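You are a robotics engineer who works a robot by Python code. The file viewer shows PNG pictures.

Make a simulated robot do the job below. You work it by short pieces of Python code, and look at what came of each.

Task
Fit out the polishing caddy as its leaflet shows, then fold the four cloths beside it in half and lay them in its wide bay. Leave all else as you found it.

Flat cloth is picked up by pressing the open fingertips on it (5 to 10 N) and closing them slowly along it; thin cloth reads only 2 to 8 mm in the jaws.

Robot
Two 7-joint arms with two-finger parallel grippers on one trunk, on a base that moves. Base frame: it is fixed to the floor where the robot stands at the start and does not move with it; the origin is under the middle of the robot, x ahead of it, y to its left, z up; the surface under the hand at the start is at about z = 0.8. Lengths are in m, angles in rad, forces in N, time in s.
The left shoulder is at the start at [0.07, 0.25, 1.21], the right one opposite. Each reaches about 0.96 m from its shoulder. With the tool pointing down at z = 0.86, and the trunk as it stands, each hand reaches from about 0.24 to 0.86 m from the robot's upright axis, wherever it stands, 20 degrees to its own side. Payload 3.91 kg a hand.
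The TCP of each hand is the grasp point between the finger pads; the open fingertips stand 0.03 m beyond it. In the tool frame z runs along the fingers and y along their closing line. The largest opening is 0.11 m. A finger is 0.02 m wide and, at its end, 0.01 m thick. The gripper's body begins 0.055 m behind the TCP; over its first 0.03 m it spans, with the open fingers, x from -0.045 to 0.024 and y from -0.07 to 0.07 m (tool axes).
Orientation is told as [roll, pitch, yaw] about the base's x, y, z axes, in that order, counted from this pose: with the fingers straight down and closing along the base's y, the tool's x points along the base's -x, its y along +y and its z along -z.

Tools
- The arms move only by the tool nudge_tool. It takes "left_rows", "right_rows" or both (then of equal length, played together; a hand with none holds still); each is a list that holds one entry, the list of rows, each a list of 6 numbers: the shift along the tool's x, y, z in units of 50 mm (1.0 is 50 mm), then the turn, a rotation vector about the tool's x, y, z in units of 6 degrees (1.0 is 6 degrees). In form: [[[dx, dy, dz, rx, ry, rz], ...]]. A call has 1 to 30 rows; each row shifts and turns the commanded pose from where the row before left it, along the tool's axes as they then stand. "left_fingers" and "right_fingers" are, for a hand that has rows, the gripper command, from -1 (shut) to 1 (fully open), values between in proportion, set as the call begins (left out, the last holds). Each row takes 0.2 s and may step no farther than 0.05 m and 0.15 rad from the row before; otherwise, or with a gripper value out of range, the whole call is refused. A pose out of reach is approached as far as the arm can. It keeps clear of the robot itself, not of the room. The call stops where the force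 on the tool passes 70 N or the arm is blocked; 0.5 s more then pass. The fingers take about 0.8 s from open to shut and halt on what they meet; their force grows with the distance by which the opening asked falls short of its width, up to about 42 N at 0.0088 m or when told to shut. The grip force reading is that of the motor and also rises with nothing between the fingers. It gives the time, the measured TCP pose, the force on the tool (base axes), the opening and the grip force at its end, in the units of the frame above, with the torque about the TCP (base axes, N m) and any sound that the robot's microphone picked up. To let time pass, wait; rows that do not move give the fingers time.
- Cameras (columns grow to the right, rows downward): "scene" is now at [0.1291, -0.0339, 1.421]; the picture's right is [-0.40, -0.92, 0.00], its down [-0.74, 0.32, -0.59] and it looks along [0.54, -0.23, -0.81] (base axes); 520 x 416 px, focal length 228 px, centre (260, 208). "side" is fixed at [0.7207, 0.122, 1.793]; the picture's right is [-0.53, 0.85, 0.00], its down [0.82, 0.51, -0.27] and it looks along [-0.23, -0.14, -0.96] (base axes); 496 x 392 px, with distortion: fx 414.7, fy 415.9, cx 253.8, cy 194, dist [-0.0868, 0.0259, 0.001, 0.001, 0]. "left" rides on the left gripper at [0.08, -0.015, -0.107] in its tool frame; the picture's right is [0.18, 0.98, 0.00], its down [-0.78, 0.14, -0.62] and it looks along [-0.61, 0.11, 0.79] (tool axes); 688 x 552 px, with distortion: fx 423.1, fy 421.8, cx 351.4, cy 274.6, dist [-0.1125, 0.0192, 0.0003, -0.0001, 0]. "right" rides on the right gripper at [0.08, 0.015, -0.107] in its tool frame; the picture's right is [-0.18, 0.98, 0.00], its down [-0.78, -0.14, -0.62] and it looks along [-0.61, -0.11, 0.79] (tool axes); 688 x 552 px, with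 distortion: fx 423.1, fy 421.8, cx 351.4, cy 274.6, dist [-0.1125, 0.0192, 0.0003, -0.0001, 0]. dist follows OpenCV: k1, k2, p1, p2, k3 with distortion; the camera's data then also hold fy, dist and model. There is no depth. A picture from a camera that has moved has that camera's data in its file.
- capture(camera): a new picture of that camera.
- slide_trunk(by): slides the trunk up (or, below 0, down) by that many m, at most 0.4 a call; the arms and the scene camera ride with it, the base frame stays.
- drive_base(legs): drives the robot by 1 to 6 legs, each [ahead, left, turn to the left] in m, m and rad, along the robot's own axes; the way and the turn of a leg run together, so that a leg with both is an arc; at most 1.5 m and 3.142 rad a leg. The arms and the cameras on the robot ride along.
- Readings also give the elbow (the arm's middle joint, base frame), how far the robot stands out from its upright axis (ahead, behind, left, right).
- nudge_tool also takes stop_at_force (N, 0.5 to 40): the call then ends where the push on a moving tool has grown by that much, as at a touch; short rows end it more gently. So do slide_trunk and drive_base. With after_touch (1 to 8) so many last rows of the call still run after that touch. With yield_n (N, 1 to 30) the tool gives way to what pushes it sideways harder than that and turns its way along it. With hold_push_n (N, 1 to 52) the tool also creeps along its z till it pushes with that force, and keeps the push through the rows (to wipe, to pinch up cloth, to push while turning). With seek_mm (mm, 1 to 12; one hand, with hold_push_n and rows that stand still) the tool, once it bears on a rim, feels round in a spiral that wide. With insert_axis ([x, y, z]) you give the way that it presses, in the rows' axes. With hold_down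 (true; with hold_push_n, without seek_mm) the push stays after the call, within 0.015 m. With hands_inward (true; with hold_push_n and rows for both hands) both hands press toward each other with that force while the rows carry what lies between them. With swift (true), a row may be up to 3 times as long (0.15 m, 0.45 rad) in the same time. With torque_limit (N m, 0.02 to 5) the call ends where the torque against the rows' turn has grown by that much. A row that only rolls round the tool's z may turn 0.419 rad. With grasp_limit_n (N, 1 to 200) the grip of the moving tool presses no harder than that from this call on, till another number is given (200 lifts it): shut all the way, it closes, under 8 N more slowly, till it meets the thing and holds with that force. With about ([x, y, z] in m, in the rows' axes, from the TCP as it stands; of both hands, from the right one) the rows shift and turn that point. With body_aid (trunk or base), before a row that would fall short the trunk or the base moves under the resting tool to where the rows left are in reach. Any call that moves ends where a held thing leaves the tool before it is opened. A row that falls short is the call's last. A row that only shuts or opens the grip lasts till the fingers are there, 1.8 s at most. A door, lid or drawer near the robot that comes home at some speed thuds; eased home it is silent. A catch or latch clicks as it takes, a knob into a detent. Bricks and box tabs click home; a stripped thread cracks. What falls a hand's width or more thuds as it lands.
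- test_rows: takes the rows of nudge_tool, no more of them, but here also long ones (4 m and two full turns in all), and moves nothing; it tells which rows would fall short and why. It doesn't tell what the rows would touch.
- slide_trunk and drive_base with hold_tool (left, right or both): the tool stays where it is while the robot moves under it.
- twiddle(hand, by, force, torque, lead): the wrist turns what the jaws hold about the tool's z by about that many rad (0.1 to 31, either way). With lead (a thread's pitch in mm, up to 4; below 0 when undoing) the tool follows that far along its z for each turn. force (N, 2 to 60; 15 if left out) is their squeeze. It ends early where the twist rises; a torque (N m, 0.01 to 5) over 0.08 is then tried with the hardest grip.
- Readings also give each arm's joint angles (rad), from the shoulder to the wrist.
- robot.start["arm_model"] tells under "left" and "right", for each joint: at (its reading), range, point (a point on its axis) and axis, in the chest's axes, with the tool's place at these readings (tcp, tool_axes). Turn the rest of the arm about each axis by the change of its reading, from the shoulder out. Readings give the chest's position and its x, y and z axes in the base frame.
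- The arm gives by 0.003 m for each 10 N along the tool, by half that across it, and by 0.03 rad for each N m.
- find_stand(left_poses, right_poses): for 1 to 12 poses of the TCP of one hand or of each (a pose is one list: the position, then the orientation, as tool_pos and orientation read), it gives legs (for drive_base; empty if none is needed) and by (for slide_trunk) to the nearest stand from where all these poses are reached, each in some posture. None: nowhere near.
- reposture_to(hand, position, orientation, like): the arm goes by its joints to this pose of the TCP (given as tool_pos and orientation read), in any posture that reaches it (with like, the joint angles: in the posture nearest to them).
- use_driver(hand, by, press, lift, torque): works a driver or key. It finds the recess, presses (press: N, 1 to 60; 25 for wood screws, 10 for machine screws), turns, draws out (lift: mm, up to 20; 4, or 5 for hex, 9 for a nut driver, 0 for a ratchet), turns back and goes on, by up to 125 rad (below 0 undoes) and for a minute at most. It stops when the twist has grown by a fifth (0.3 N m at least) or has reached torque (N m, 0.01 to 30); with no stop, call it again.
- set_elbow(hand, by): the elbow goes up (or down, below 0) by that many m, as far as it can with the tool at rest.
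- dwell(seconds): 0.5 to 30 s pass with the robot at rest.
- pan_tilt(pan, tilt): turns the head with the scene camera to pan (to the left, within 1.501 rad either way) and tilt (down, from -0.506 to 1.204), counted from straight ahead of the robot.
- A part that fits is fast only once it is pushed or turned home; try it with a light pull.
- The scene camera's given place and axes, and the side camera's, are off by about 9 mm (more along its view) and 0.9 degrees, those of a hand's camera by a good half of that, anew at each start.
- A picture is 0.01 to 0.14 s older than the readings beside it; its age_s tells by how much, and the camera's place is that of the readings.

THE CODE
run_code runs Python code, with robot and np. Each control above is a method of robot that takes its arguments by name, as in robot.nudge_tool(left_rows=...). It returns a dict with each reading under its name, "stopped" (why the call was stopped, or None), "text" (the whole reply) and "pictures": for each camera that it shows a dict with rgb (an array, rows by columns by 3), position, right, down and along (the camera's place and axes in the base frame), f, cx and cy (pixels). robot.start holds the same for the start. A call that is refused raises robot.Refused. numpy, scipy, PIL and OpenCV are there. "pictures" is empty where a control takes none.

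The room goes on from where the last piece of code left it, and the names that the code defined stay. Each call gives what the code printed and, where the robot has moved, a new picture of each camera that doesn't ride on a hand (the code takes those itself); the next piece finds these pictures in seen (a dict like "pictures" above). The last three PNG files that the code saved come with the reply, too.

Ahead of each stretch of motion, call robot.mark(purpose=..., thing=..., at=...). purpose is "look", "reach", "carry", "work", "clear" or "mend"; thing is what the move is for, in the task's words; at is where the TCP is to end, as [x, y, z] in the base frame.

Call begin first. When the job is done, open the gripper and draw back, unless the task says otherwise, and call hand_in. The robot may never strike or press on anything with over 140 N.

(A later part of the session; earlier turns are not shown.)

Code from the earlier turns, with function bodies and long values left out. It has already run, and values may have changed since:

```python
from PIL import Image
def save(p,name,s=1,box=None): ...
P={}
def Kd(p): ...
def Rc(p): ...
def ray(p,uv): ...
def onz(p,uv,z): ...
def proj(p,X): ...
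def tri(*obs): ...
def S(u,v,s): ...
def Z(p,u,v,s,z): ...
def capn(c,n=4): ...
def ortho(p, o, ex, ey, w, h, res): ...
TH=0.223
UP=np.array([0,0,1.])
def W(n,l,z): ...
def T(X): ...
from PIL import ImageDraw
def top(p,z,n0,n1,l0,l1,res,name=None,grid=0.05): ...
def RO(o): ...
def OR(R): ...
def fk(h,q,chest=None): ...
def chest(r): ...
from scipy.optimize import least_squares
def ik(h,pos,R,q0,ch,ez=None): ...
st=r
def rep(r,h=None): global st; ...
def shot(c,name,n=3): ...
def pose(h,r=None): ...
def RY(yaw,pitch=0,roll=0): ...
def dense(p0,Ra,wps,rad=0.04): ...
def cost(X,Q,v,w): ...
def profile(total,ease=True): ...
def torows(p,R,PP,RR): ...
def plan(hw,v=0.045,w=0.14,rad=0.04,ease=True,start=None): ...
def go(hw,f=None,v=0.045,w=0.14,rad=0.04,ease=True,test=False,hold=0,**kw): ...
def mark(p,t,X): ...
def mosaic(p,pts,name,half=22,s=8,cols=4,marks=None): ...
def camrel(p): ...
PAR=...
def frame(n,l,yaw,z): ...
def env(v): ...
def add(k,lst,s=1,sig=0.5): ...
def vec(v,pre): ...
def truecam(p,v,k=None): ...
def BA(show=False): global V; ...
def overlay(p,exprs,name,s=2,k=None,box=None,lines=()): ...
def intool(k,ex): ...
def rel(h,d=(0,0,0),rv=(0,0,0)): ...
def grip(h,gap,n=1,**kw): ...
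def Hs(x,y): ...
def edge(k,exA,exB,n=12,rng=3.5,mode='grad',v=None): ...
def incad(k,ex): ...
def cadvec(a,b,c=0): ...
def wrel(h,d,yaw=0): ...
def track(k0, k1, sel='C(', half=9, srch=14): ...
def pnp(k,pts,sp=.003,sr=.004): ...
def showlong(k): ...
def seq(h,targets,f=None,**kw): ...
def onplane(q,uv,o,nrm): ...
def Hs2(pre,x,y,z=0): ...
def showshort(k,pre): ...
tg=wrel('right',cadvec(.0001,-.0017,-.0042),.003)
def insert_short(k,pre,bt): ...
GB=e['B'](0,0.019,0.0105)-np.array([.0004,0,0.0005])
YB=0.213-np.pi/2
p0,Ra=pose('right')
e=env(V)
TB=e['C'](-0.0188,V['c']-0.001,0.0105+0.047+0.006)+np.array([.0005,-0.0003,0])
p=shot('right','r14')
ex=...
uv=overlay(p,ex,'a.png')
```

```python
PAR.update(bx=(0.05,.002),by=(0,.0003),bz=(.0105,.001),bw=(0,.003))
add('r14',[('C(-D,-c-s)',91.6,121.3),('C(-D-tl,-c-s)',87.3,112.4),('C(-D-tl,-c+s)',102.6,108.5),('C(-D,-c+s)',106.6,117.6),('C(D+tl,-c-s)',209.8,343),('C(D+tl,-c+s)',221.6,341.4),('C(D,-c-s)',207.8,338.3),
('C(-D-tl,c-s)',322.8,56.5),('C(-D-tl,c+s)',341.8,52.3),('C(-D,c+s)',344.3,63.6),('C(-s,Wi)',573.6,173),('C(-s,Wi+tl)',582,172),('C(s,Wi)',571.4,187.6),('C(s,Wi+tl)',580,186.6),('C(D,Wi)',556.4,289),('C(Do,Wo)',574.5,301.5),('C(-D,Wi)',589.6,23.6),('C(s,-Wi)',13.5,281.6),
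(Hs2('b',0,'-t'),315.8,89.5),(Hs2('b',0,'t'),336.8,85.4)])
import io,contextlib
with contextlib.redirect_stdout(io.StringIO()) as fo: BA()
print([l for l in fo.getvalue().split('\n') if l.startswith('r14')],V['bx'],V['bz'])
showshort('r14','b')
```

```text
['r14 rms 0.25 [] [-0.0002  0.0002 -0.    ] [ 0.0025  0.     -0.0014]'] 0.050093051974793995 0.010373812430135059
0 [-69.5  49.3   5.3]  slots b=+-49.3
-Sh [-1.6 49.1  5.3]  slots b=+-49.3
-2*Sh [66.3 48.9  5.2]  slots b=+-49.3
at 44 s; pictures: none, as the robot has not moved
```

```python
tot=0.0053+0.047
mark('work','the second short divider',wrel('right',-UP*tot)[0])
ds=[.001,.0025,.004,.006,.008,.011,.015,.02,.025,.029,.033,.038,.043,.048]+list(tot+np.array([-.001,0.001,.0025,.004,.0055,.007]))
seq('right',[wrel('right',cadvec(.0016,.0002,-d),.002) for d in ds],stop_at_force=10)
save(shot('right','r15'),'a.png',2); pnp('r15',track('r14','r15')); showshort('r15','b')
```

```text
right T=[ 0.5658 -0.2965  0.8651] o=[0.    0.001 0.269] F=[-0.5, -1.1, 1.1] M=[-0.06, 0.05, 0.0] gap=0.0046 gf=42.3 q=[ 0.84  1.12 -1.17  2.14 -1.97  1.51 -2.14] el=[ 0.36 -0.6   1.09]
t=48.9 stopped=stopped in row 20 (right hand): the force on the tool changed by as much as was asked; the commanded pose now lies on the row's line, as far along as the tool got base=[0.1034, 0.0031, 0.3] chest z=1.210 ["right joints allow a turn about the tool's z of: [5.411, -0.873]", "stopped in row 20 (right hand): the force on the tool changed by as much as was asked; the commanded pose now lies on the row's line, as far along as the tool got"]
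r15 8 pts rms 0.32 [-0.0003 -0.      0.0002] [ 0.0066  0.0003 -0.0003]
0 [-67.6  49.7 -46.9]  slots b=+-49.3
-Sh [  0.3  49.7 -46.9]  slots b=+-49.3
-2*Sh [ 68.2  49.6 -46.8]  slots b=+-49.3
at 49 s; pictures: scene, side, a.png
```

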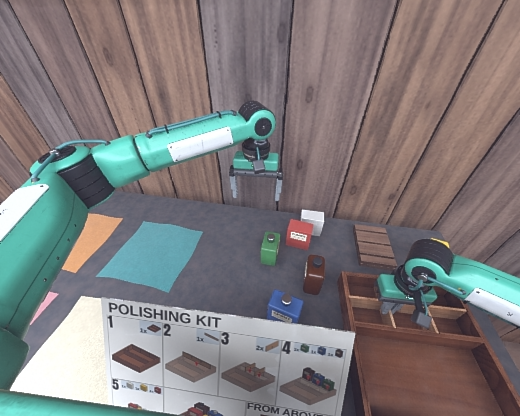

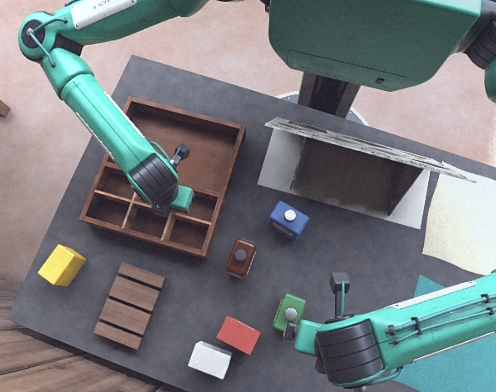

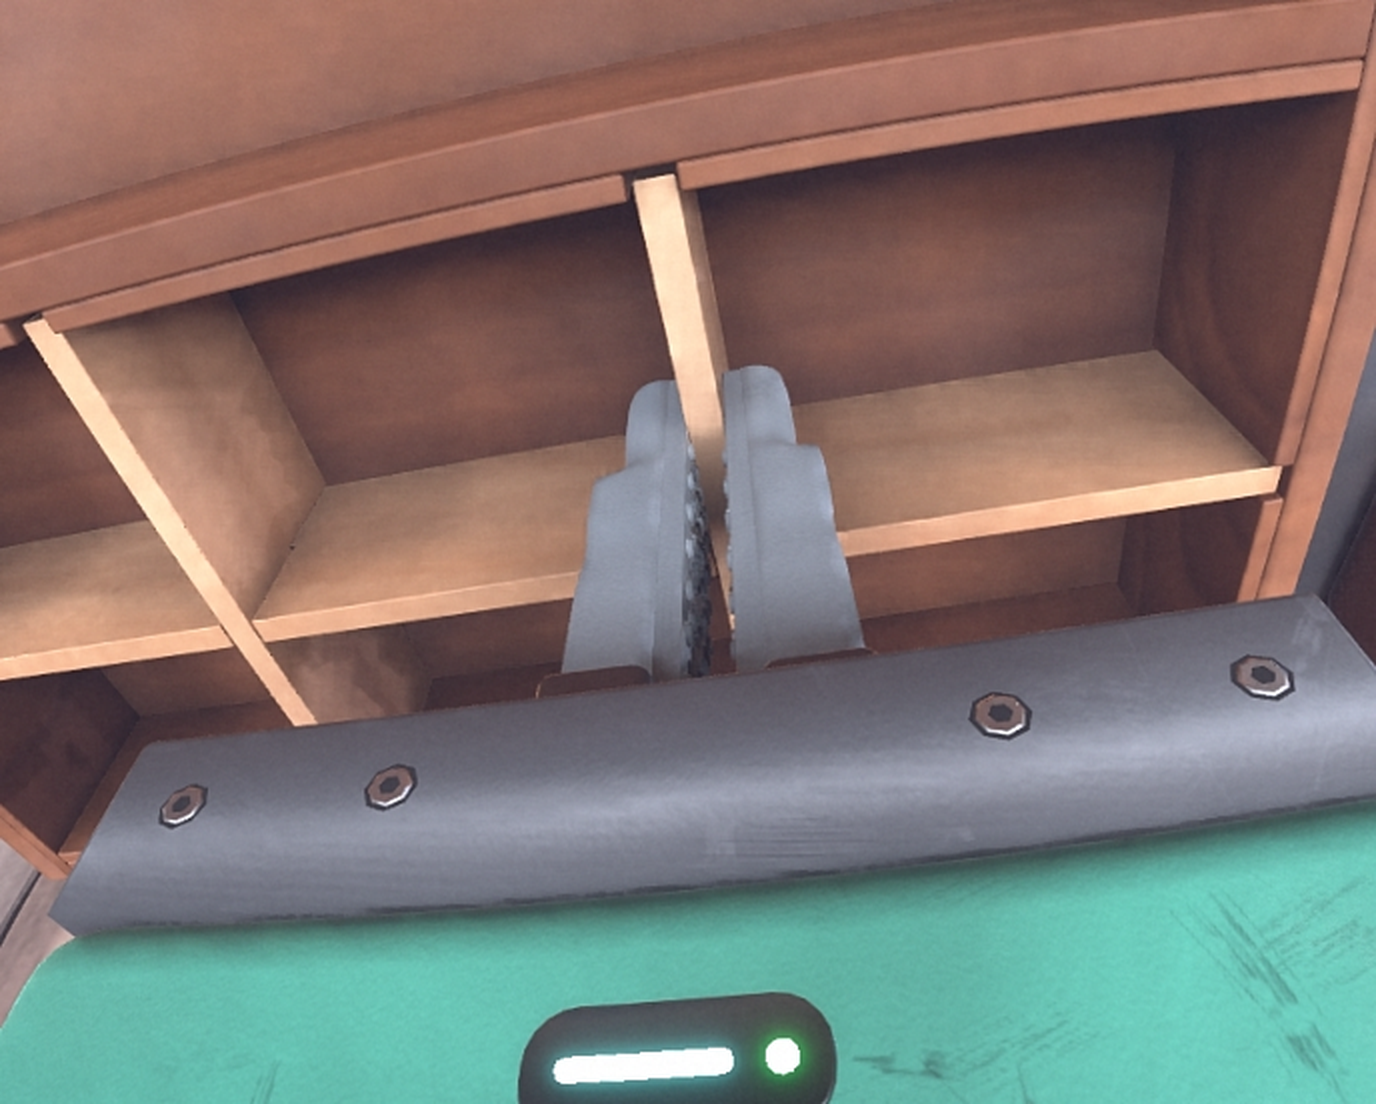

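```python
shot('side','d6',6); shot('scene','s7',6)
def TC(k): return truecam(P[k],V,k)
def tt(*obs):
    X,e=tri(*[(TC(k),S(u,v,s)) for k,u,v,s in obs]); return T(X).round(4),e.round(4)
save(P['d6'],'a.png',10,(180,190,320,320))
save(P['d6'],'b.png',10,(25,235,100,295))
save(P['s7'],'c.png',10,(250,200,345,330))
print('red top',tt(('left',686,507,2),('l1',153,182,2)),tt(('left',872,533,2),('l1',381,257,2)),tt(('left',851,619,2),('l1',359,380,2)),tt(('left',675,607,2),('l1',146,309,2)))
print('white top',tt(('left',600,645,2),('l1',68,348,2)),tt(('left',767,650,2),('l1',268,388,2)),tt(('left',609,711,2),('l1',85,450,2)))
print('green cap',tt(('left',1023,427,2),('l1',540,128,2)))
print('brown cap',tt(('left',616,229,2),('s5',952,781,3)))
```

```text
red top (array([ 0.7653, -0.0921,  0.8683]), array([0.001, 0.001])) (array([ 0.7757, -0.0114,  0.8724]), array([0.0021, 0.0021])) (array([ 0.8263, -0.0173,  0.8721]), array([0.0016, 0.0016])) (array([ 0.815 , -0.0986,  0.8729]), array([0.0015, 0.0015]))
white top (array([ 0.8424, -0.1367,  0.8679]), array([0.0018, 0.0018])) (array([ 0.8414, -0.0551,  0.8721]), array([0.0044, 0.0044])) (array([ 0.8917, -0.1381,  0.8669]), array([0.0015, 0.0015]))
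green cap (array([0.7166, 0.0386, 0.8879]), array([0.0018, 0.0018]))
brown cap (array([ 0.629 , -0.1031,  0.9259]), array([0., 0.]))
at 49 s; pictures: a.png, b.png, c.png
```

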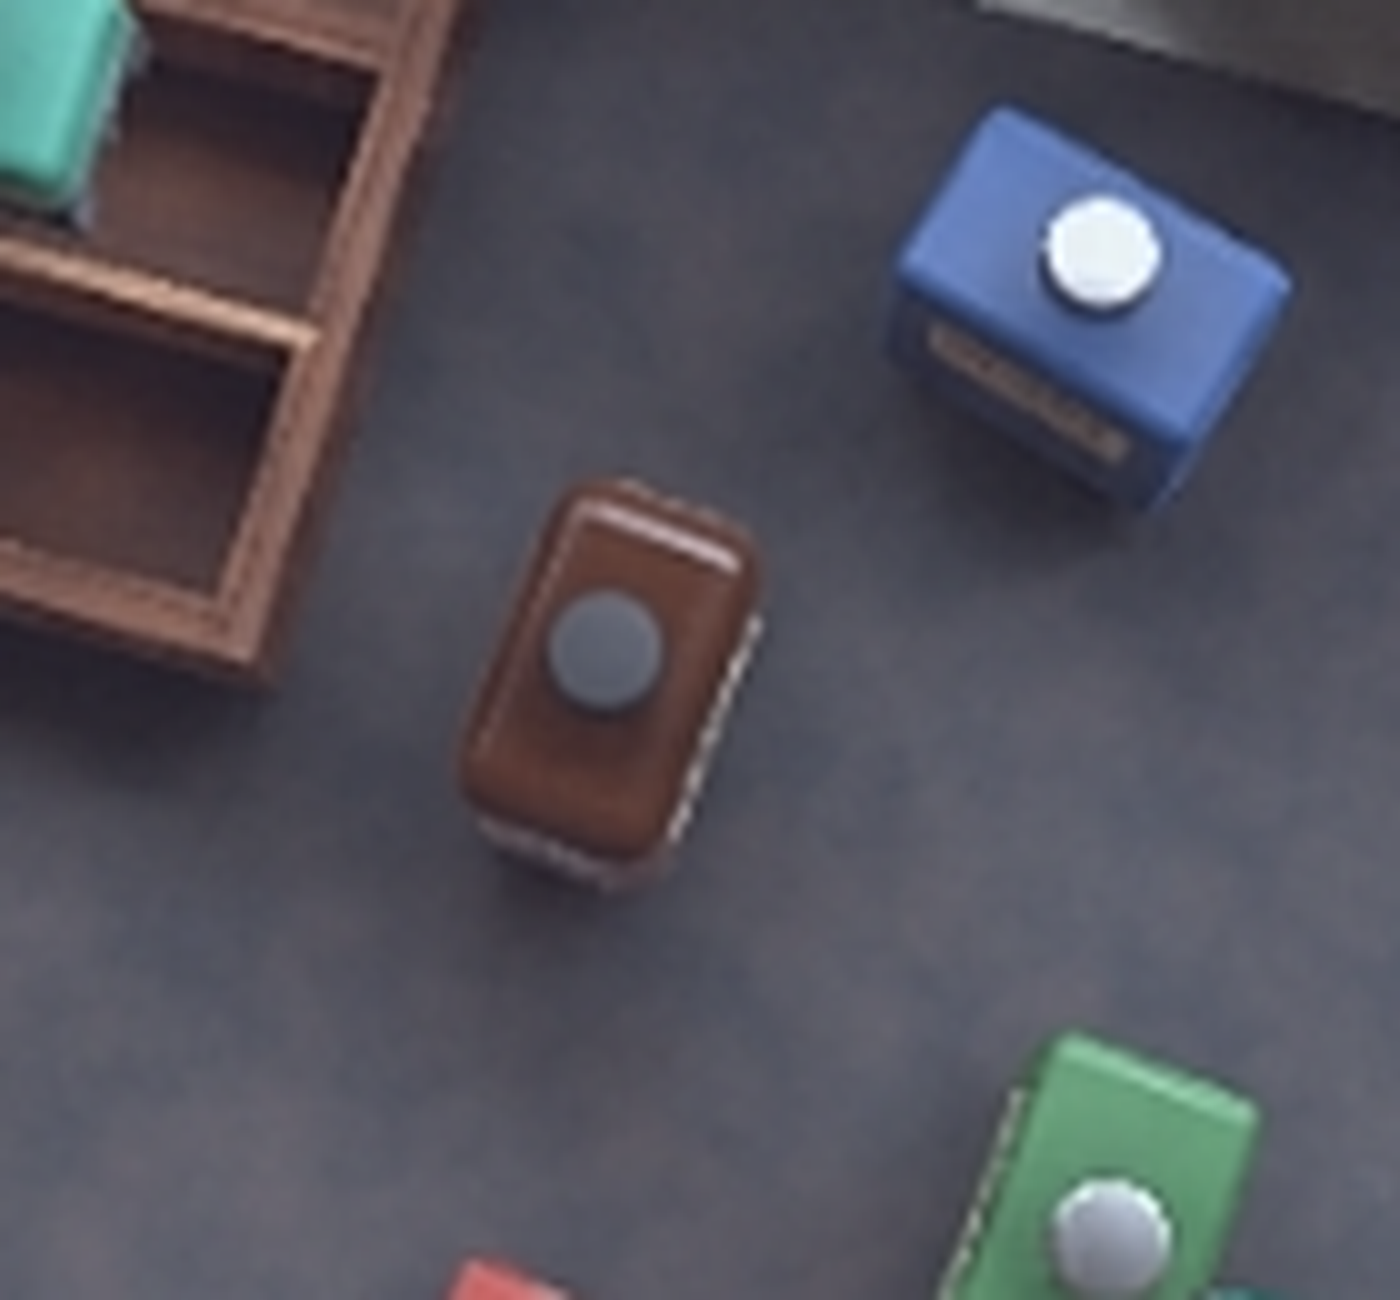

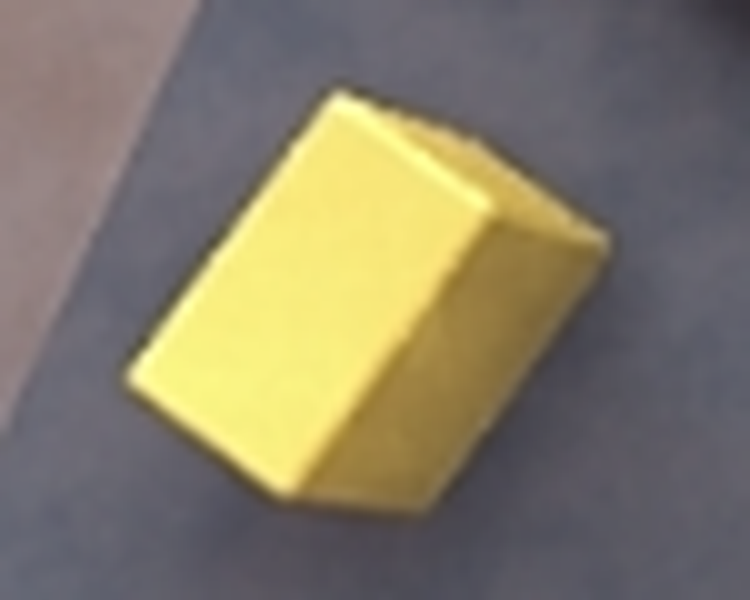

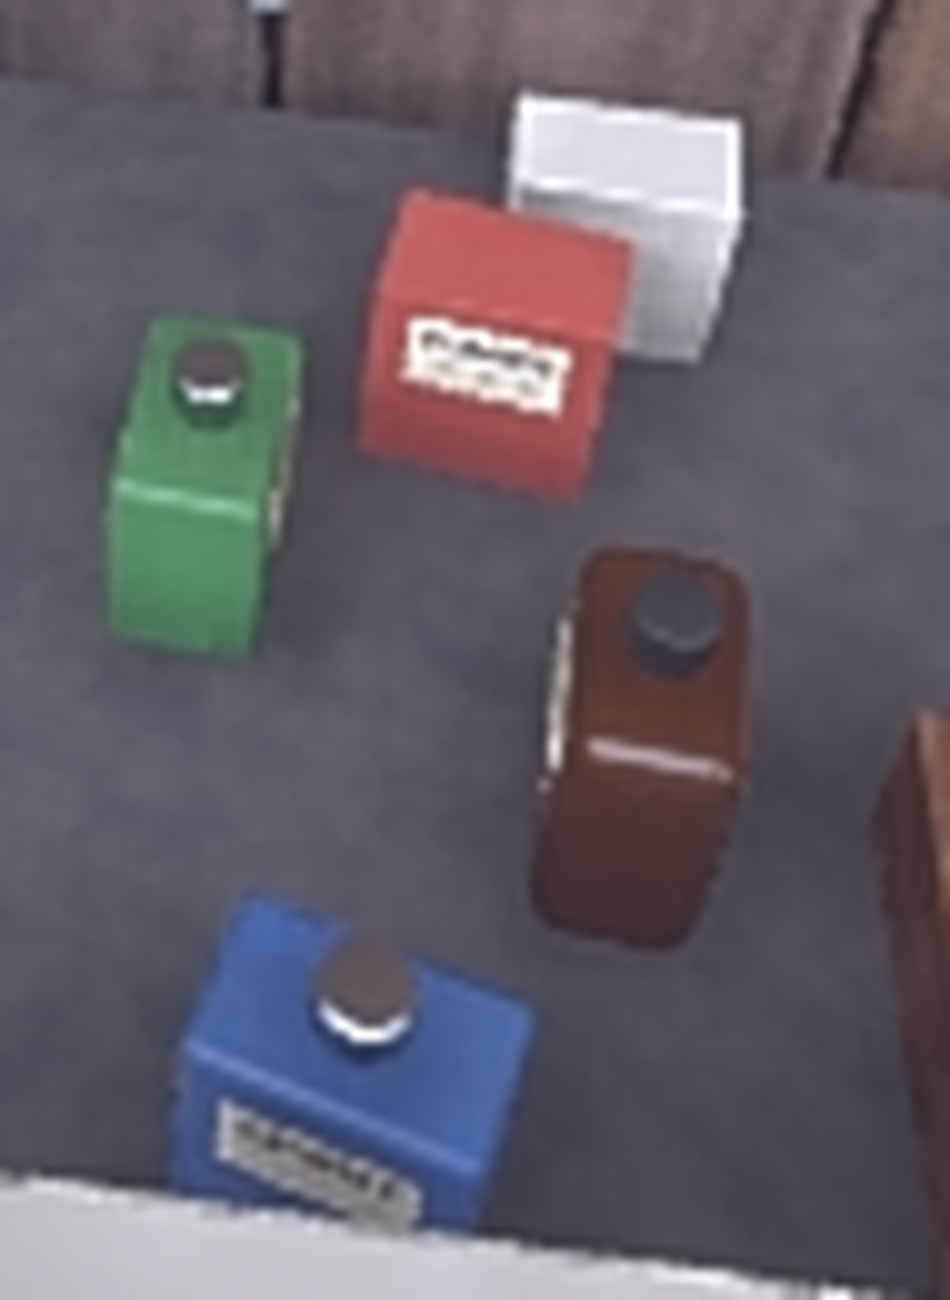

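```python
def fitbox(obs,init):
    def f(x):
        n,l,yaw,ha,hb,zt,zc=x;B=frame(n,l,TH+yaw,0);r=[]
        for k,u,v,(a,b,c) in obs:
            X=B(a*ha,b*hb,{1:zt,0:V['ztab'],2:zc}[c]);w=1 if P[k]['cam'] in('side','scene') else .4
            r+=list((proj(TCs[k],X)[0]-[u,v])*w)
        return np.r_[r,(np.array(x)-init)*2]
    s=least_squares(f,init,loss='soft_l1');return s.x,np.sqrt((s.fun**2).mean())
TCs={k:TC(k) for k in('d6','s7','s5','left','l1','side','scene4')}
def ob(k,s,o,lst): return [(k,o[0]+S(u,v,s)[0],o[1]+S(u,v,s)[1],c) for u,v,c in lst]
NR,NL,FL,FR=(-1,-1,1),(-1,1,1),(1,1,1),(1,-1,1);nr,nl,fl,fr=(-1,-1,0),(-1,1,0),(1,1,0),(1,-1,0);CAP=(0,0,2)
BX={}
BX['blue']=ob('d6',10,(180,190),[(995,100,NR),(1297,278,NL),(1188,447,FL),(892,272,FR),(1102,252,CAP),(1150,510,fl)])+ob('s7',10,(250,200),[(245,888,FL),(538,1005,FR),(490,1175,NR),(180,1050,NL),(367,985,CAP)])
BX['brown']=ob('d6',10,(180,190),[(572,470,NR),(775,550,NL),(652,878,FL),(450,800,FR),(605,650,CAP)])+ob('s7',10,(250,200),[(678,610,CAP),(527,928,nl),(692,958,nr),(585,535,FL),(757,560,FR),(745,790,NR),(560,755,NL)])+ob('left',2,(0,0),[(616,229,CAP)])
BX['green']=ob('d6',10,(180,190),[(1062,1027,NR),(1265,1105,NL),(1112,1240,CAP)])+ob('s7',10,(250,200),[(153,312,FL),(306,328,FR),(262,510,NR),(112,485,NL),(212,370,CAP),(108,643,nl),(250,660,nr)])+ob('side',3.5,(0,0),[(952,1144,FR),(1030,1175,FL)])+ob('left',2,(0,0),[(1023,427,CAP),(925,238,nr),(1027,241,nl)])+ob('l1',2,(0,0),[(540,128,CAP)])
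BX['red']=ob('s7',10,(250,200),[(405,185,FL),(636,240,FR),(620,338,NR),(378,283,NL),(358,450,nl),(578,502,nr)])+ob('side',3.5,(0,0),[(803,1104,NR),(912,1163,NL),(876,1244,FL),(756,1182,FR)])+ob('left',2,(0,0),[(686,507,NR),(872,533,NL),(851,619,FL),(675,607,FR),(687,421,nr),(849,435,nl)])+ob('l1',2,(0,0),[(153,182,NR),(381,257,NL),(359,380,FL),(146,309,FR),(260,128,nr),(441,196,nl)])
BX['white']=ob('s7',10,(250,200),[(520,90,FL),(742,120,FR),(744,215,NR),(508,182,NL),(703,362,nr)])+ob('side',3.5,(0,0),[(689,1203,NR),(812,1249,NL),(781,1329,FL),(656,1280,FR)])+ob('left',2,(0,0),[(600,645,NR),(767,650,NL),(766,711,FL),(609,711,FR),(613,544,nr)])+ob('l1',2,(0,0),[(68,348,NR),(268,388,NL),(85,450,FR)])
BX['yellow']=ob('d6',10,(25,235),[(338,88,NR),(497,213,NL),(288,502,FL),(123,380,FR),(613,245,nl),(430,515,fl)])+ob('s5',3,(0,0),[(1296,714,FL),(1345,726,FR),(1358,776,NR),(1306,764,NL),(1271,806,nl),(1318,821,nr)])
IT={}
for k,i in dict(blue=(.52,-.02,-.2,.024,.04,.88,.9),brown=(.63,-.1,0,.04,.024,.9,.92),green=(.715,.035,0,.04,.024,.88,.9),red=(.79,-.055,-.1,.024,.04,.88,.9),white=(.86,-.095,0,.024,.04,.88,.9),yellow=(.78,-.49,-.2,.04,.024,.87,.9)).items():
    IT[k],e_=fitbox(BX[k],np.array(i)); print(k,IT[k],round(e_,2))
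```

```text
blue [ 0.5156 -0.0321 -0.2286  0.0228  0.0386  0.8897  0.9108] 0.21
brown [ 0.634  -0.105  -0.0401  0.0374  0.0239  0.8947  0.9141] 0.47
green [ 0.714   0.0337 -0.0571  0.0381  0.0238  0.8799  0.8962] 0.95
red [ 0.7924 -0.055  -0.1436  0.0253  0.0396  0.8767  0.9   ] 1.01
white [ 0.861  -0.0967 -0.02    0.024   0.0396  0.8749  0.9   ] 0.92
yellow [ 0.7826 -0.4966 -0.2386  0.0378  0.023   0.8722  0.9   ] 0.52
at 49 s; pictures: none, as the robot has not moved
```

```python
def segd(a,b,c,d):
    t=np.linspace(0,1,40)[:,None];A=a+(b-a)*t;B=c+(d-c)*t;return np.linalg.norm(A[:,None]-B[None],axis=2).min()
LF=[W(.405,-.135,1.068),W(.382,.30,1.068),W(.253,-.14,.8),W(.445,-.05,.8),W(.40,-.05,1.05)]
def leafclear(pts): return [round(min(segd(a,b,LF[0],LF[1]),segd(a,b,LF[0],LF[2]),segd(a,b,LF[3],LF[4])),3) for a,b in((pts[1],pts[3]),(pts[3],pts[5]))]
q0=np.array(st['right_joint angles'])
for nm,yaw in(('green',.166),('blue',-1.577),('red',.08),('white',.2)):
    for ez in(1.0,1.06,1.12):
        q,e_,pts=ik('right',W(IT[nm][0],IT[nm][1],.882),RY(yaw),q0,chest(st),ez); print(nm,ez,T(pts[3]).round(2),leafclear(pts),q.round(2))
q=truecam(P['r9'],V,'r9')
for uv in[(903,433),(866,433),(848,362),(790,361),(965,630)]:
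    print(q['tR'].T@(onplane(q,S(*uv,2),q['F'](.0105,0,0),q['tR'][:,0])-q['tp']))
```

```text
green 1.0 [ 0.53 -0.28  1.  ] [np.float64(0.14), np.float64(0.188)] [ 1.    0.14 -1.08  1.37 -2.22  1.79 -2.  ]
green 1.06 [ 0.56 -0.3   1.06] [np.float64(0.16), np.float64(0.207)] [ 1.17  0.21 -1.33  1.37 -1.99  1.63 -1.91]
green 1.12 [ 0.57 -0.31  1.12] [np.float64(0.177), np.float64(0.224)] [ 1.33  0.22 -1.58  1.37 -1.79  1.46 -1.85]
blue 1.0 [ 0.5  -0.39  1.  ] [np.float64(0.208), np.float64(0.107)] [ 0.94  0.44 -1.31  2.07 -2.09  1.8   0.23]
blue 1.06 [ 0.53 -0.4   1.05] [np.float64(0.214), np.float64(0.114)] [ 1.13  0.46 -1.51  2.07 -1.98  1.64  0.32]
blue 1.12 [ 0.55 -0.4   1.11] [np.float64(0.221), np.float64(0.116)] [ 1.31  0.46 -1.7   2.07 -1.89  1.48  0.38]
red 1.0 [ 0.53 -0.31  1.01] [np.float64(0.157), np.float64(0.217)] [ 1.    0.21 -0.91  1.21 -2.29  1.78 -2.19]
red 1.06 [ 0.55 -0.34  1.06] [np.float64(0.18), np.float64(0.242)] [ 1.16  0.29 -1.22  1.21 -2.02  1.63 -2.09]
red 1.12 [ 0.57 -0.35  1.12] [np.float64(0.197), np.float64(0.26)] [ 1.32  0.32 -1.51  1.21 -1.79  1.46 -2.03]
white 1.0 [ 0.54 -0.27  1.02] [np.float64(0.135), np.float64(0.196)] [ 1.03  0.11 -0.68  0.91 -2.51  1.76 -2.59]
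white 1.06 [ 0.56 -0.31  1.06] [np.float64(0.165), np.float64(0.23)] [ 1.17  0.22 -1.07  0.91 -2.13  1.62 -2.47]
white 1.12 [ 0.57 -0.32  1.12] [np.float64(0.186), np.float64(0.256)] [ 1.32  0.27 -1.45  0.91 -1.8   1.47 -2.4 ]
[0.0105 0.0291 0.0002]
[0.0105 0.0239 0.0017]
[0.0105 0.0248 0.0256]
[0.0105 0.0152 0.0295]
[ 0.0105  0.0276 -0.0414]
at 49 s; pictures: none, as the robot has not moved
```

```python
p0,Ra=pose('right')
mark('clear','the second short divider',p0+UP*0.06)
grip('right',0.028)
G=W(IT['green'][0],IT['green'][1],0.8825); YG=TH+IT['green'][2]
mark('reach','the green tin',G)
go({'right':[(p0+UP*0.125,Ra,0.07),(G+UP*0.095,RY(YG),0.05),(G+UP*0.045,RY(YG))],'left':[(W(0.60,0.42,1.10),RY(TH))]},f={'right':0.075},v=0.045)
def boxlines(k,it,name,s=2,dz=0):
    p=P[k];q=truecam(p,V,k if k+'_t0' in V else None);n,l,yaw,ha,hb,zt,zc=it;B=frame(n,l,TH+yaw,0)
    im=Image.fromarray(p['rgb']).resize((p['rgb'].shape[1]*s,p['rgb'].shape[0]*s),Image.BICUBIC);d=ImageDraw.Draw(im)
    for z in(zt,V['ztab']+dz):
        for a,b in((-1,-1),(-1,1),(1,1),(1,-1)):
            u,v=(proj(q,B(a*ha,b*hb,z))[0]+.5)*s; d.line([u-5,v,u+5,v],fill=(255,0,255));d.line([u,v-5,u,v+5],fill=(255,0,255))
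    u,v=(proj(q,B(0,0,zc))[0]+.5)*s; d.ellipse([u-3,v-3,u+3,v+3],outline=(255,0,255))
    im.save(name)
shot('right','g1'); boxlines('g1',IT['green'],'a.png'); save(shot('left','l2'),'b.png',2)
```

```text
right T=[ 0.5665 -0.2964  0.8649] o=[ 0.002 -0.007  0.269] F=[-0.3, -0.1, -0.1] M=[0.0, -0.03, 0.0] gap=0.0277 gf=0.2 q=[ 0.84  1.12 -1.17  2.14 -1.98  1.5  -2.14] el=[ 0.36 -0.61  1.09]
t=49.4 stopped=None base=[0.1034, 0.0031, 0.3] chest z=1.210 ["right joints allow a turn about the tool's z of: [5.411, -0.873]"]
left T=[0.5989 0.421  1.1004] o=[-0.003 -0.003  0.225] F=[0.0, 0.0, 0.3] M=[0.0, -0.01, 0.01] gap=0.1098 gf=0.0 q=[ 1.51  1.19 -1.28  1.87  1.62 -1.8   0.61] el=[0.29 0.61 1.21]
right T=[0.7135 0.0337 0.9258] o=[-0.007  0.004  0.168] F=[0.0, 0.5, -0.2] M=[-0.07, 0.01, -0.01] gap=0.0749 gf=0.0 q=[ 1.26  0.22 -1.37  1.42 -1.89  1.66 -1.86] el=[ 0.57 -0.31  1.09]
t=53.1 stopped=None base=[0.1034, 0.0031, 0.3] chest z=1.210 ["left joints allow a turn about the tool's z of: [3.491, -2.269]", "right joints allow a turn about the tool's z of: [5.061, -1.047]"]
at 53 s; pictures: scene, side, a.png, b.png
```

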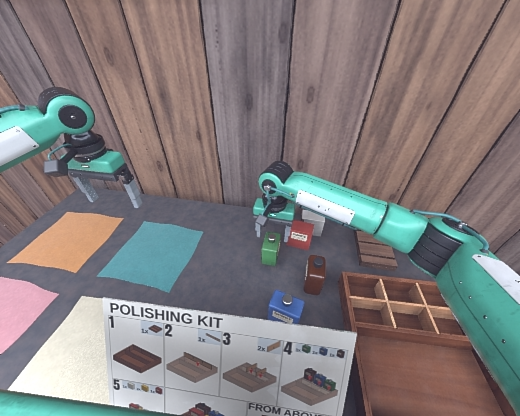

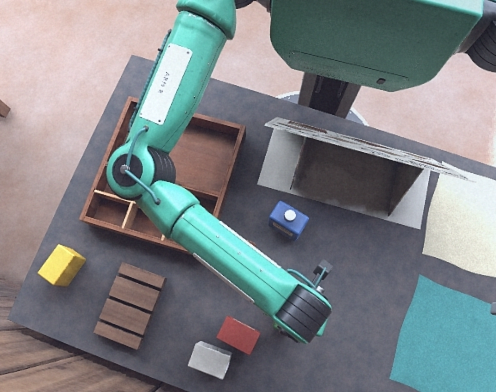

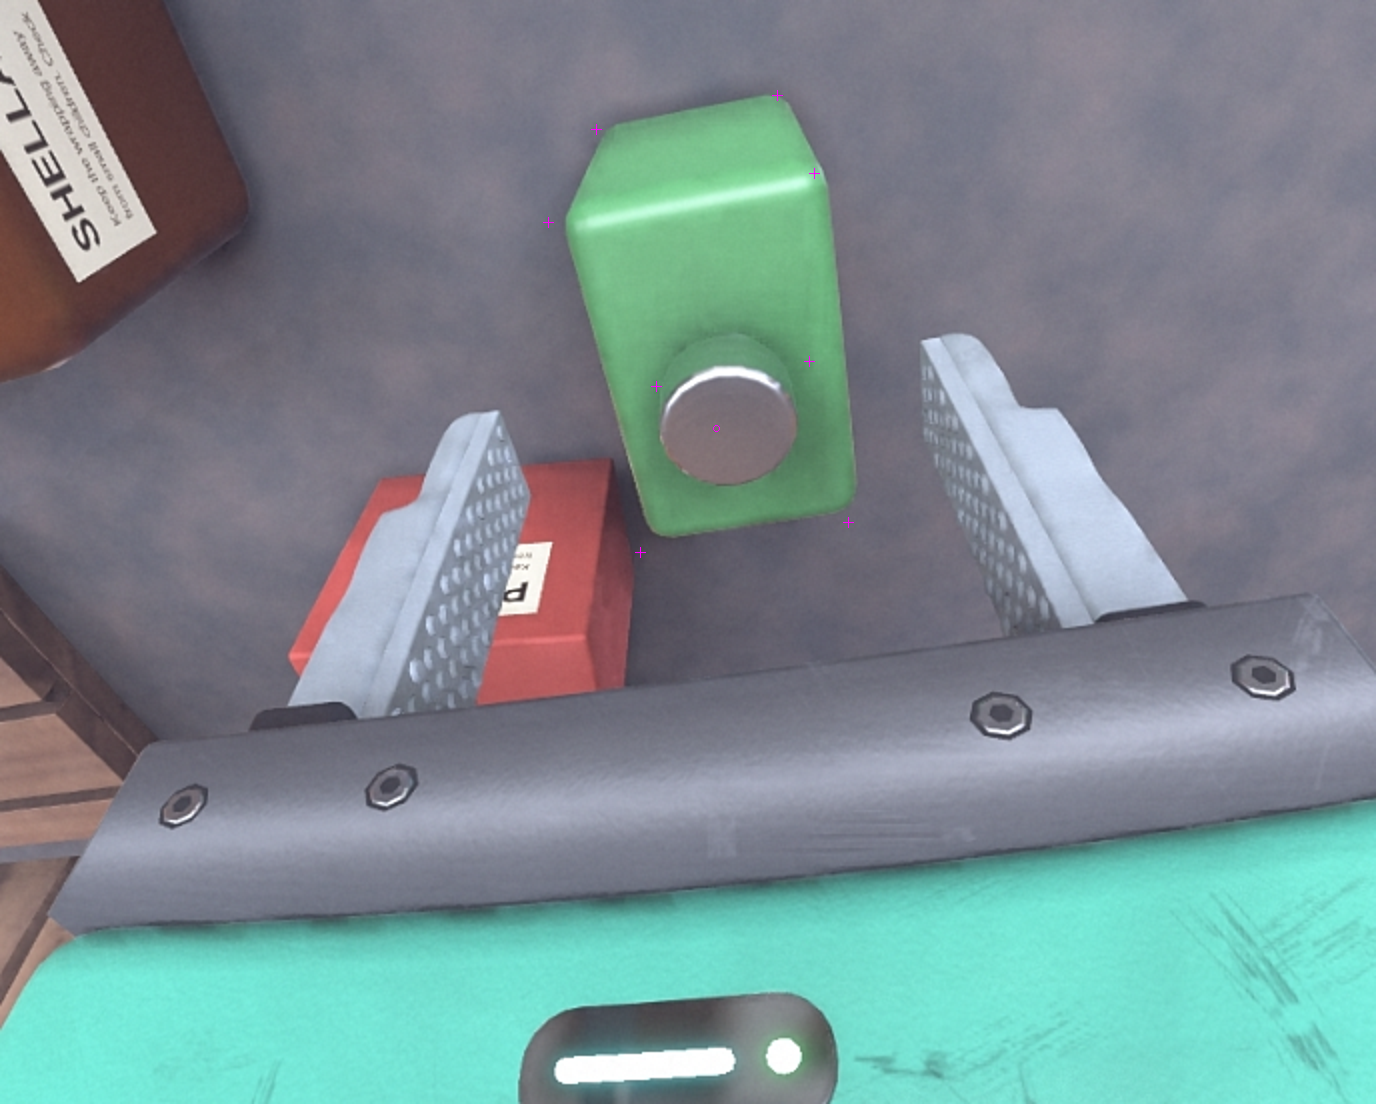

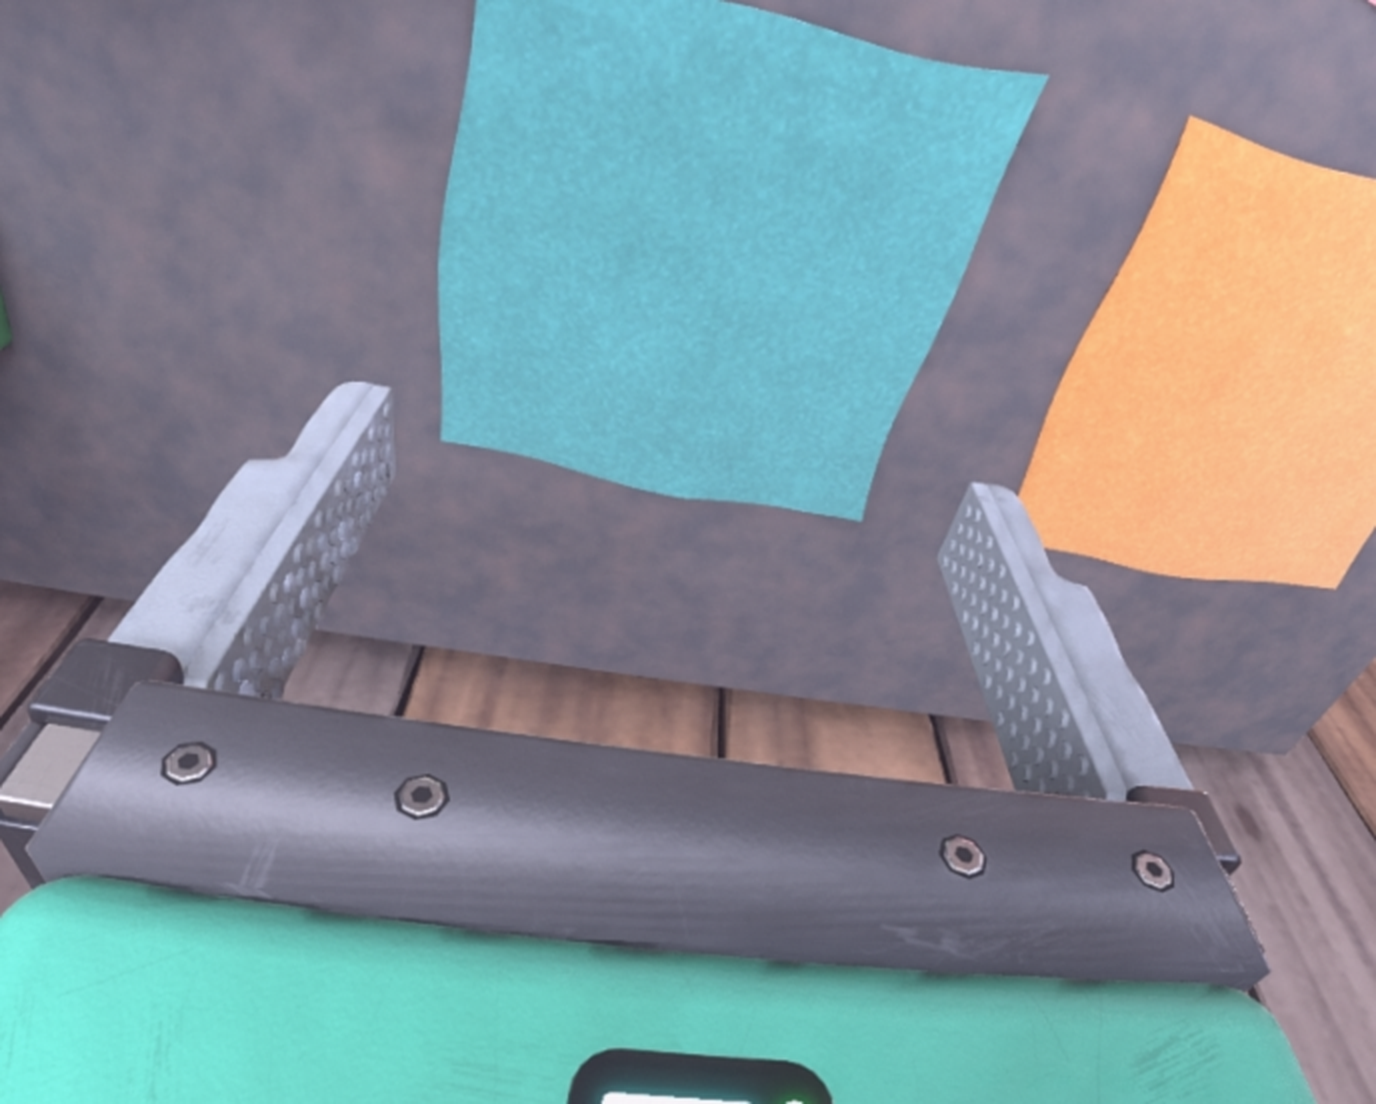

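```python
G=W(IT['green'][0]-0.0005,IT['green'][1]+0.0023,0.8825)
go({'right':[(G,RY(YG))]},v=0.025)
grip('right',0,grasp_limit_n=15)
p0,Ra=pose('right'); e=env(V)
def cell(a,b,z): X=env(V)['C'](a,b,0); X[2]=z; return X
DZ=V['zt']-V['H']-V['ztab']
TG=cell(.0345,-.0986,p0[2]+DZ); YC=V['cyaw']-np.pi/2
mark('carry','the green tin',TG)
go({'right':[(p0+UP*0.135,Ra,0.07),(TG+UP*0.12,RY(YC),0.05),(TG+UP*0.058,RY(YC))]},v=0.04)
p=shot('right','g2'); overlay(p,['C(D,-c-t)','C(t,-c-t)','C(D,-Wi)','C(t,-Wi)','C(-D,c-s)','C(-D,-c-s)'],'a.png');
```

```text
right T=[0.7138 0.0358 0.8819] o=[ 0.    -0.002  0.166] F=[-0.4, 0.3, -0.1] M=[-0.04, -0.05, 0.0] gap=0.0749 gf=0.0 q=[ 1.21  0.22 -1.4   1.39 -1.93  1.58 -1.88] el=[ 0.56 -0.31  1.08]
t=54.2 stopped=None base=[0.1034, 0.0031, 0.3] chest z=1.210 ["right joints allow a turn about the tool's z of: [5.236, -1.047]"]
right T=[0.714  0.0357 0.8817] o=[-0.002  0.     0.166] F=[0.0, 1.3, 0.1] M=[-0.11, 0.07, -0.01] gap=0.0498 gf=12.4 q=[ 1.2   0.22 -1.39  1.38 -1.95  1.59 -1.88] el=[ 0.56 -0.3   1.07]
t=56.7 stopped=None base=[0.1034, 0.0031, 0.3] chest z=1.213 ["right joints allow a turn about the tool's z of: [5.236, -1.047]"]
right T=[ 0.6232 -0.4411  0.9482] o=[ 0.004  0.004 -1.3  ] F=[-0.3, 0.3, -2.8] M=[-0.03, -0.04, 0.0] gap=0.0498 gf=12.5 q=[ 1.06  1.35 -1.18  1.93 -1.71  1.5  -0.98] el=[ 0.31 -0.64  1.17]
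t=61.8 stopped=None base=[0.1034, 0.0031, 0.3] chest z=1.210 ["right joints allow a turn about the tool's z of: [4.014, -1.92]"]
at 62 s; pictures: scene, side, a.png
```

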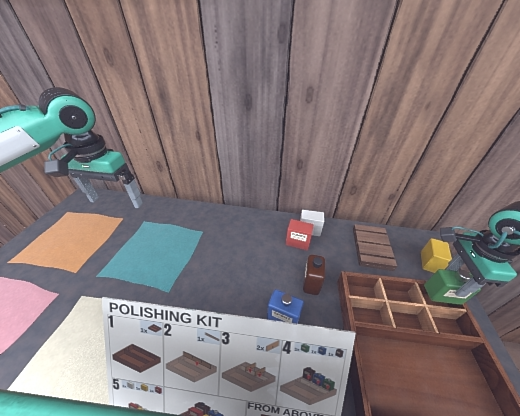

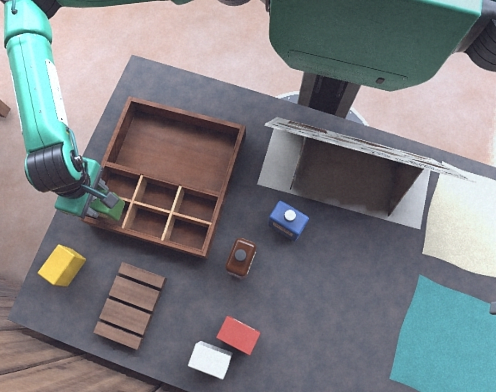

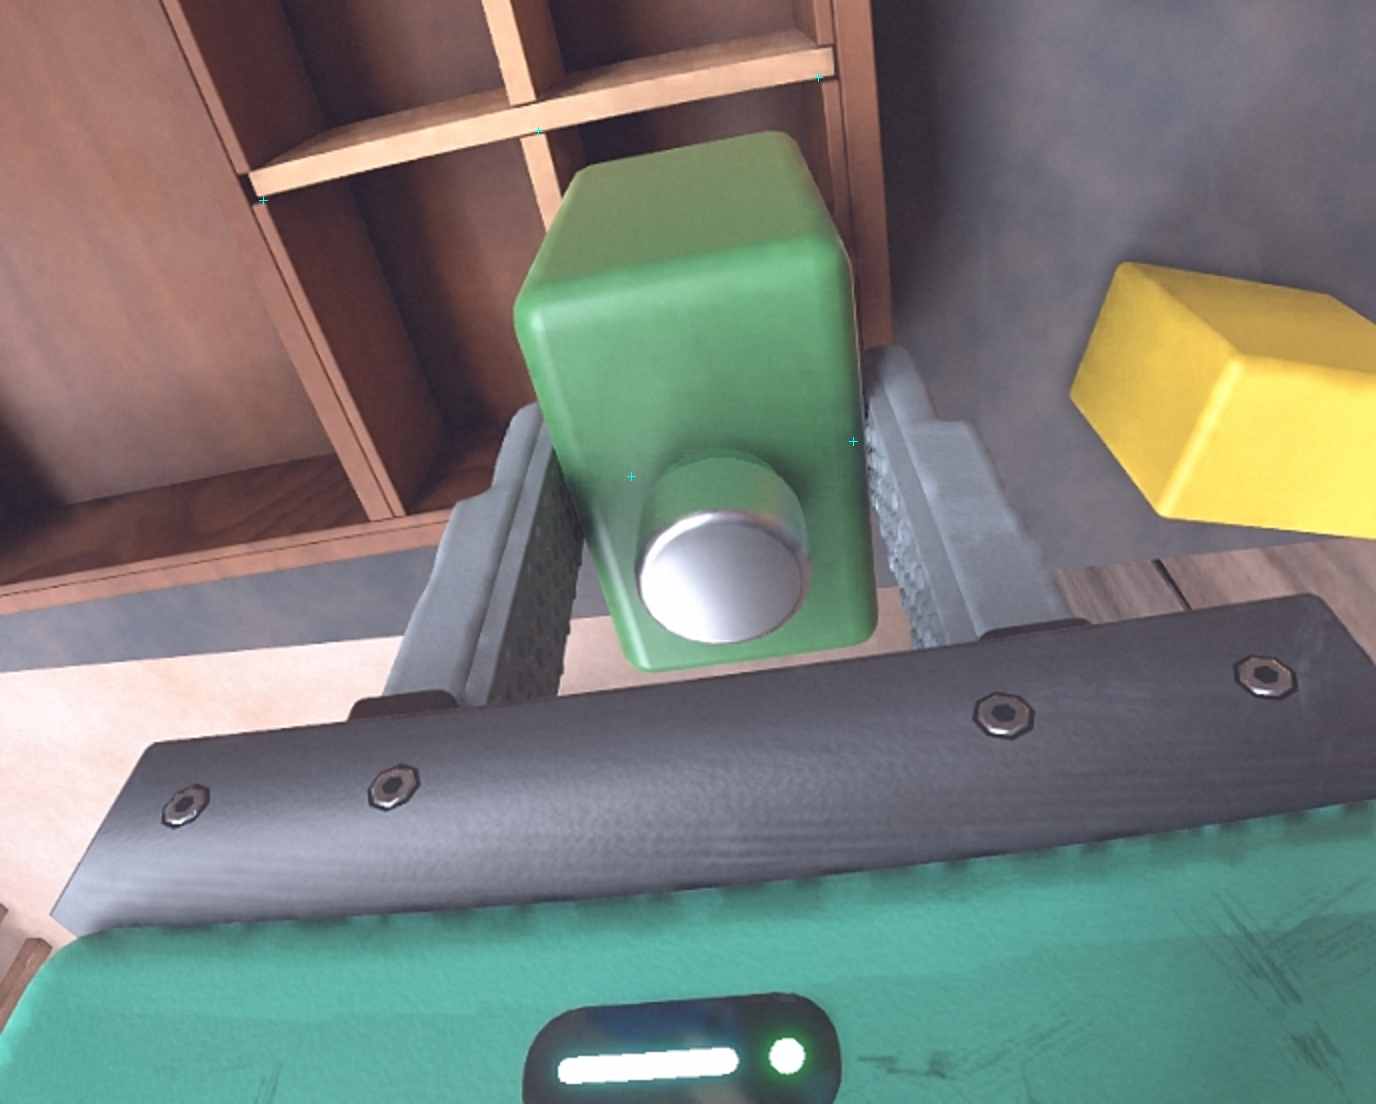

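```python
def setdown(T_,R_,F=5,extra=0.008):
    p,R=pose('right'); z0=p[2]; zs=list(np.arange(z0-0.005,T_[2]+0.004,-0.005))+list(np.arange(T_[2]+0.002,T_[2]-extra,-0.002))
    return seq('right',[(np.array([T_[0],T_[1],z]),R_) for z in zs],stop_at_force=F)
r=setdown(TG,RY(YC)); print('expected z',TG[2])
if r['stopped'] and abs(r['right_tool_pos'][2]-TG[2])<0.005:
    p0,Ra=pose('right')
    mark('clear','the green tin',p0+UP*0.07)
    grip('right',0.074,n=2)
    G=W(IT['blue'][0],IT['blue'][1]+0.001,0.8845); YB=TH+IT['blue'][2]-np.pi/2
    mark('reach','the blue tin',G)
    go({'right':[(p0+UP*0.10,Ra,0.05),(G+UP*0.10,RY(YB),0.04),(G+UP*0.06,RY(YB))]},v=0.045)
    shot('right','b1'); boxlines('b1',IT['blue'],'a.png')
```

```text
right T=[ 0.6245 -0.4419  0.8916] o=[ 0.002  0.002 -1.3  ] F=[0.0, 0.0, -3.1] M=[0.01, 0.01, 0.01] gap=0.0498 gf=12.5 q=[ 0.98  1.32 -1.22  1.88 -1.78  1.4  -0.99] el=[ 0.31 -0.64  1.15]
t=65.3 stopped=stopped in row 15 (right hand): the force on the tool changed by as much as was asked; the commanded pose now lies on the row's line, as far along as the tool got base=[0.1034, 0.0031, 0.298] chest z=1.210 ["right joints allow a turn about the tool's z of: [4.014, -1.92]", "stopped in row 15 (right hand): the force on the tool changed by as much as was asked; the commanded pose now lies on the row's line, as far along as the tool got"]
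expected z 0.8917829608602352
right T=[ 0.6246 -0.4422  0.8918] o=[ 0.     0.002 -1.3  ] F=[0.3, -0.1, -0.2] M=[0.01, 0.04, 0.0] gap=0.0737 gf=0.0 q=[ 0.98  1.32 -1.22  1.88 -1.78  1.4  -0.99] el=[ 0.31 -0.64  1.15]
t=66.0 stopped=None base=[0.1034, 0.0031, 0.3] chest z=1.210 ["right joints allow a turn about the tool's z of: [4.014, -1.92]"]
right T=[ 0.5172 -0.03    0.944 ] o=[ 0.    -0.003 -1.58 ] F=[-0.2, -0.1, -0.1] M=[0.02, -0.03, 0.0] gap=0.0737 gf=0.0 q=[ 1.24  0.46 -1.45  2.13 -1.84  1.7   0.37] el=[ 0.55 -0.4   1.09]
t=69.8 stopped=None base=[0.1034, 0.0031, 0.3] chest z=1.211 ["right joints allow a turn about the tool's z of: [2.618, -3.316]"]
at 70 s; pictures: scene, side, a.png
```

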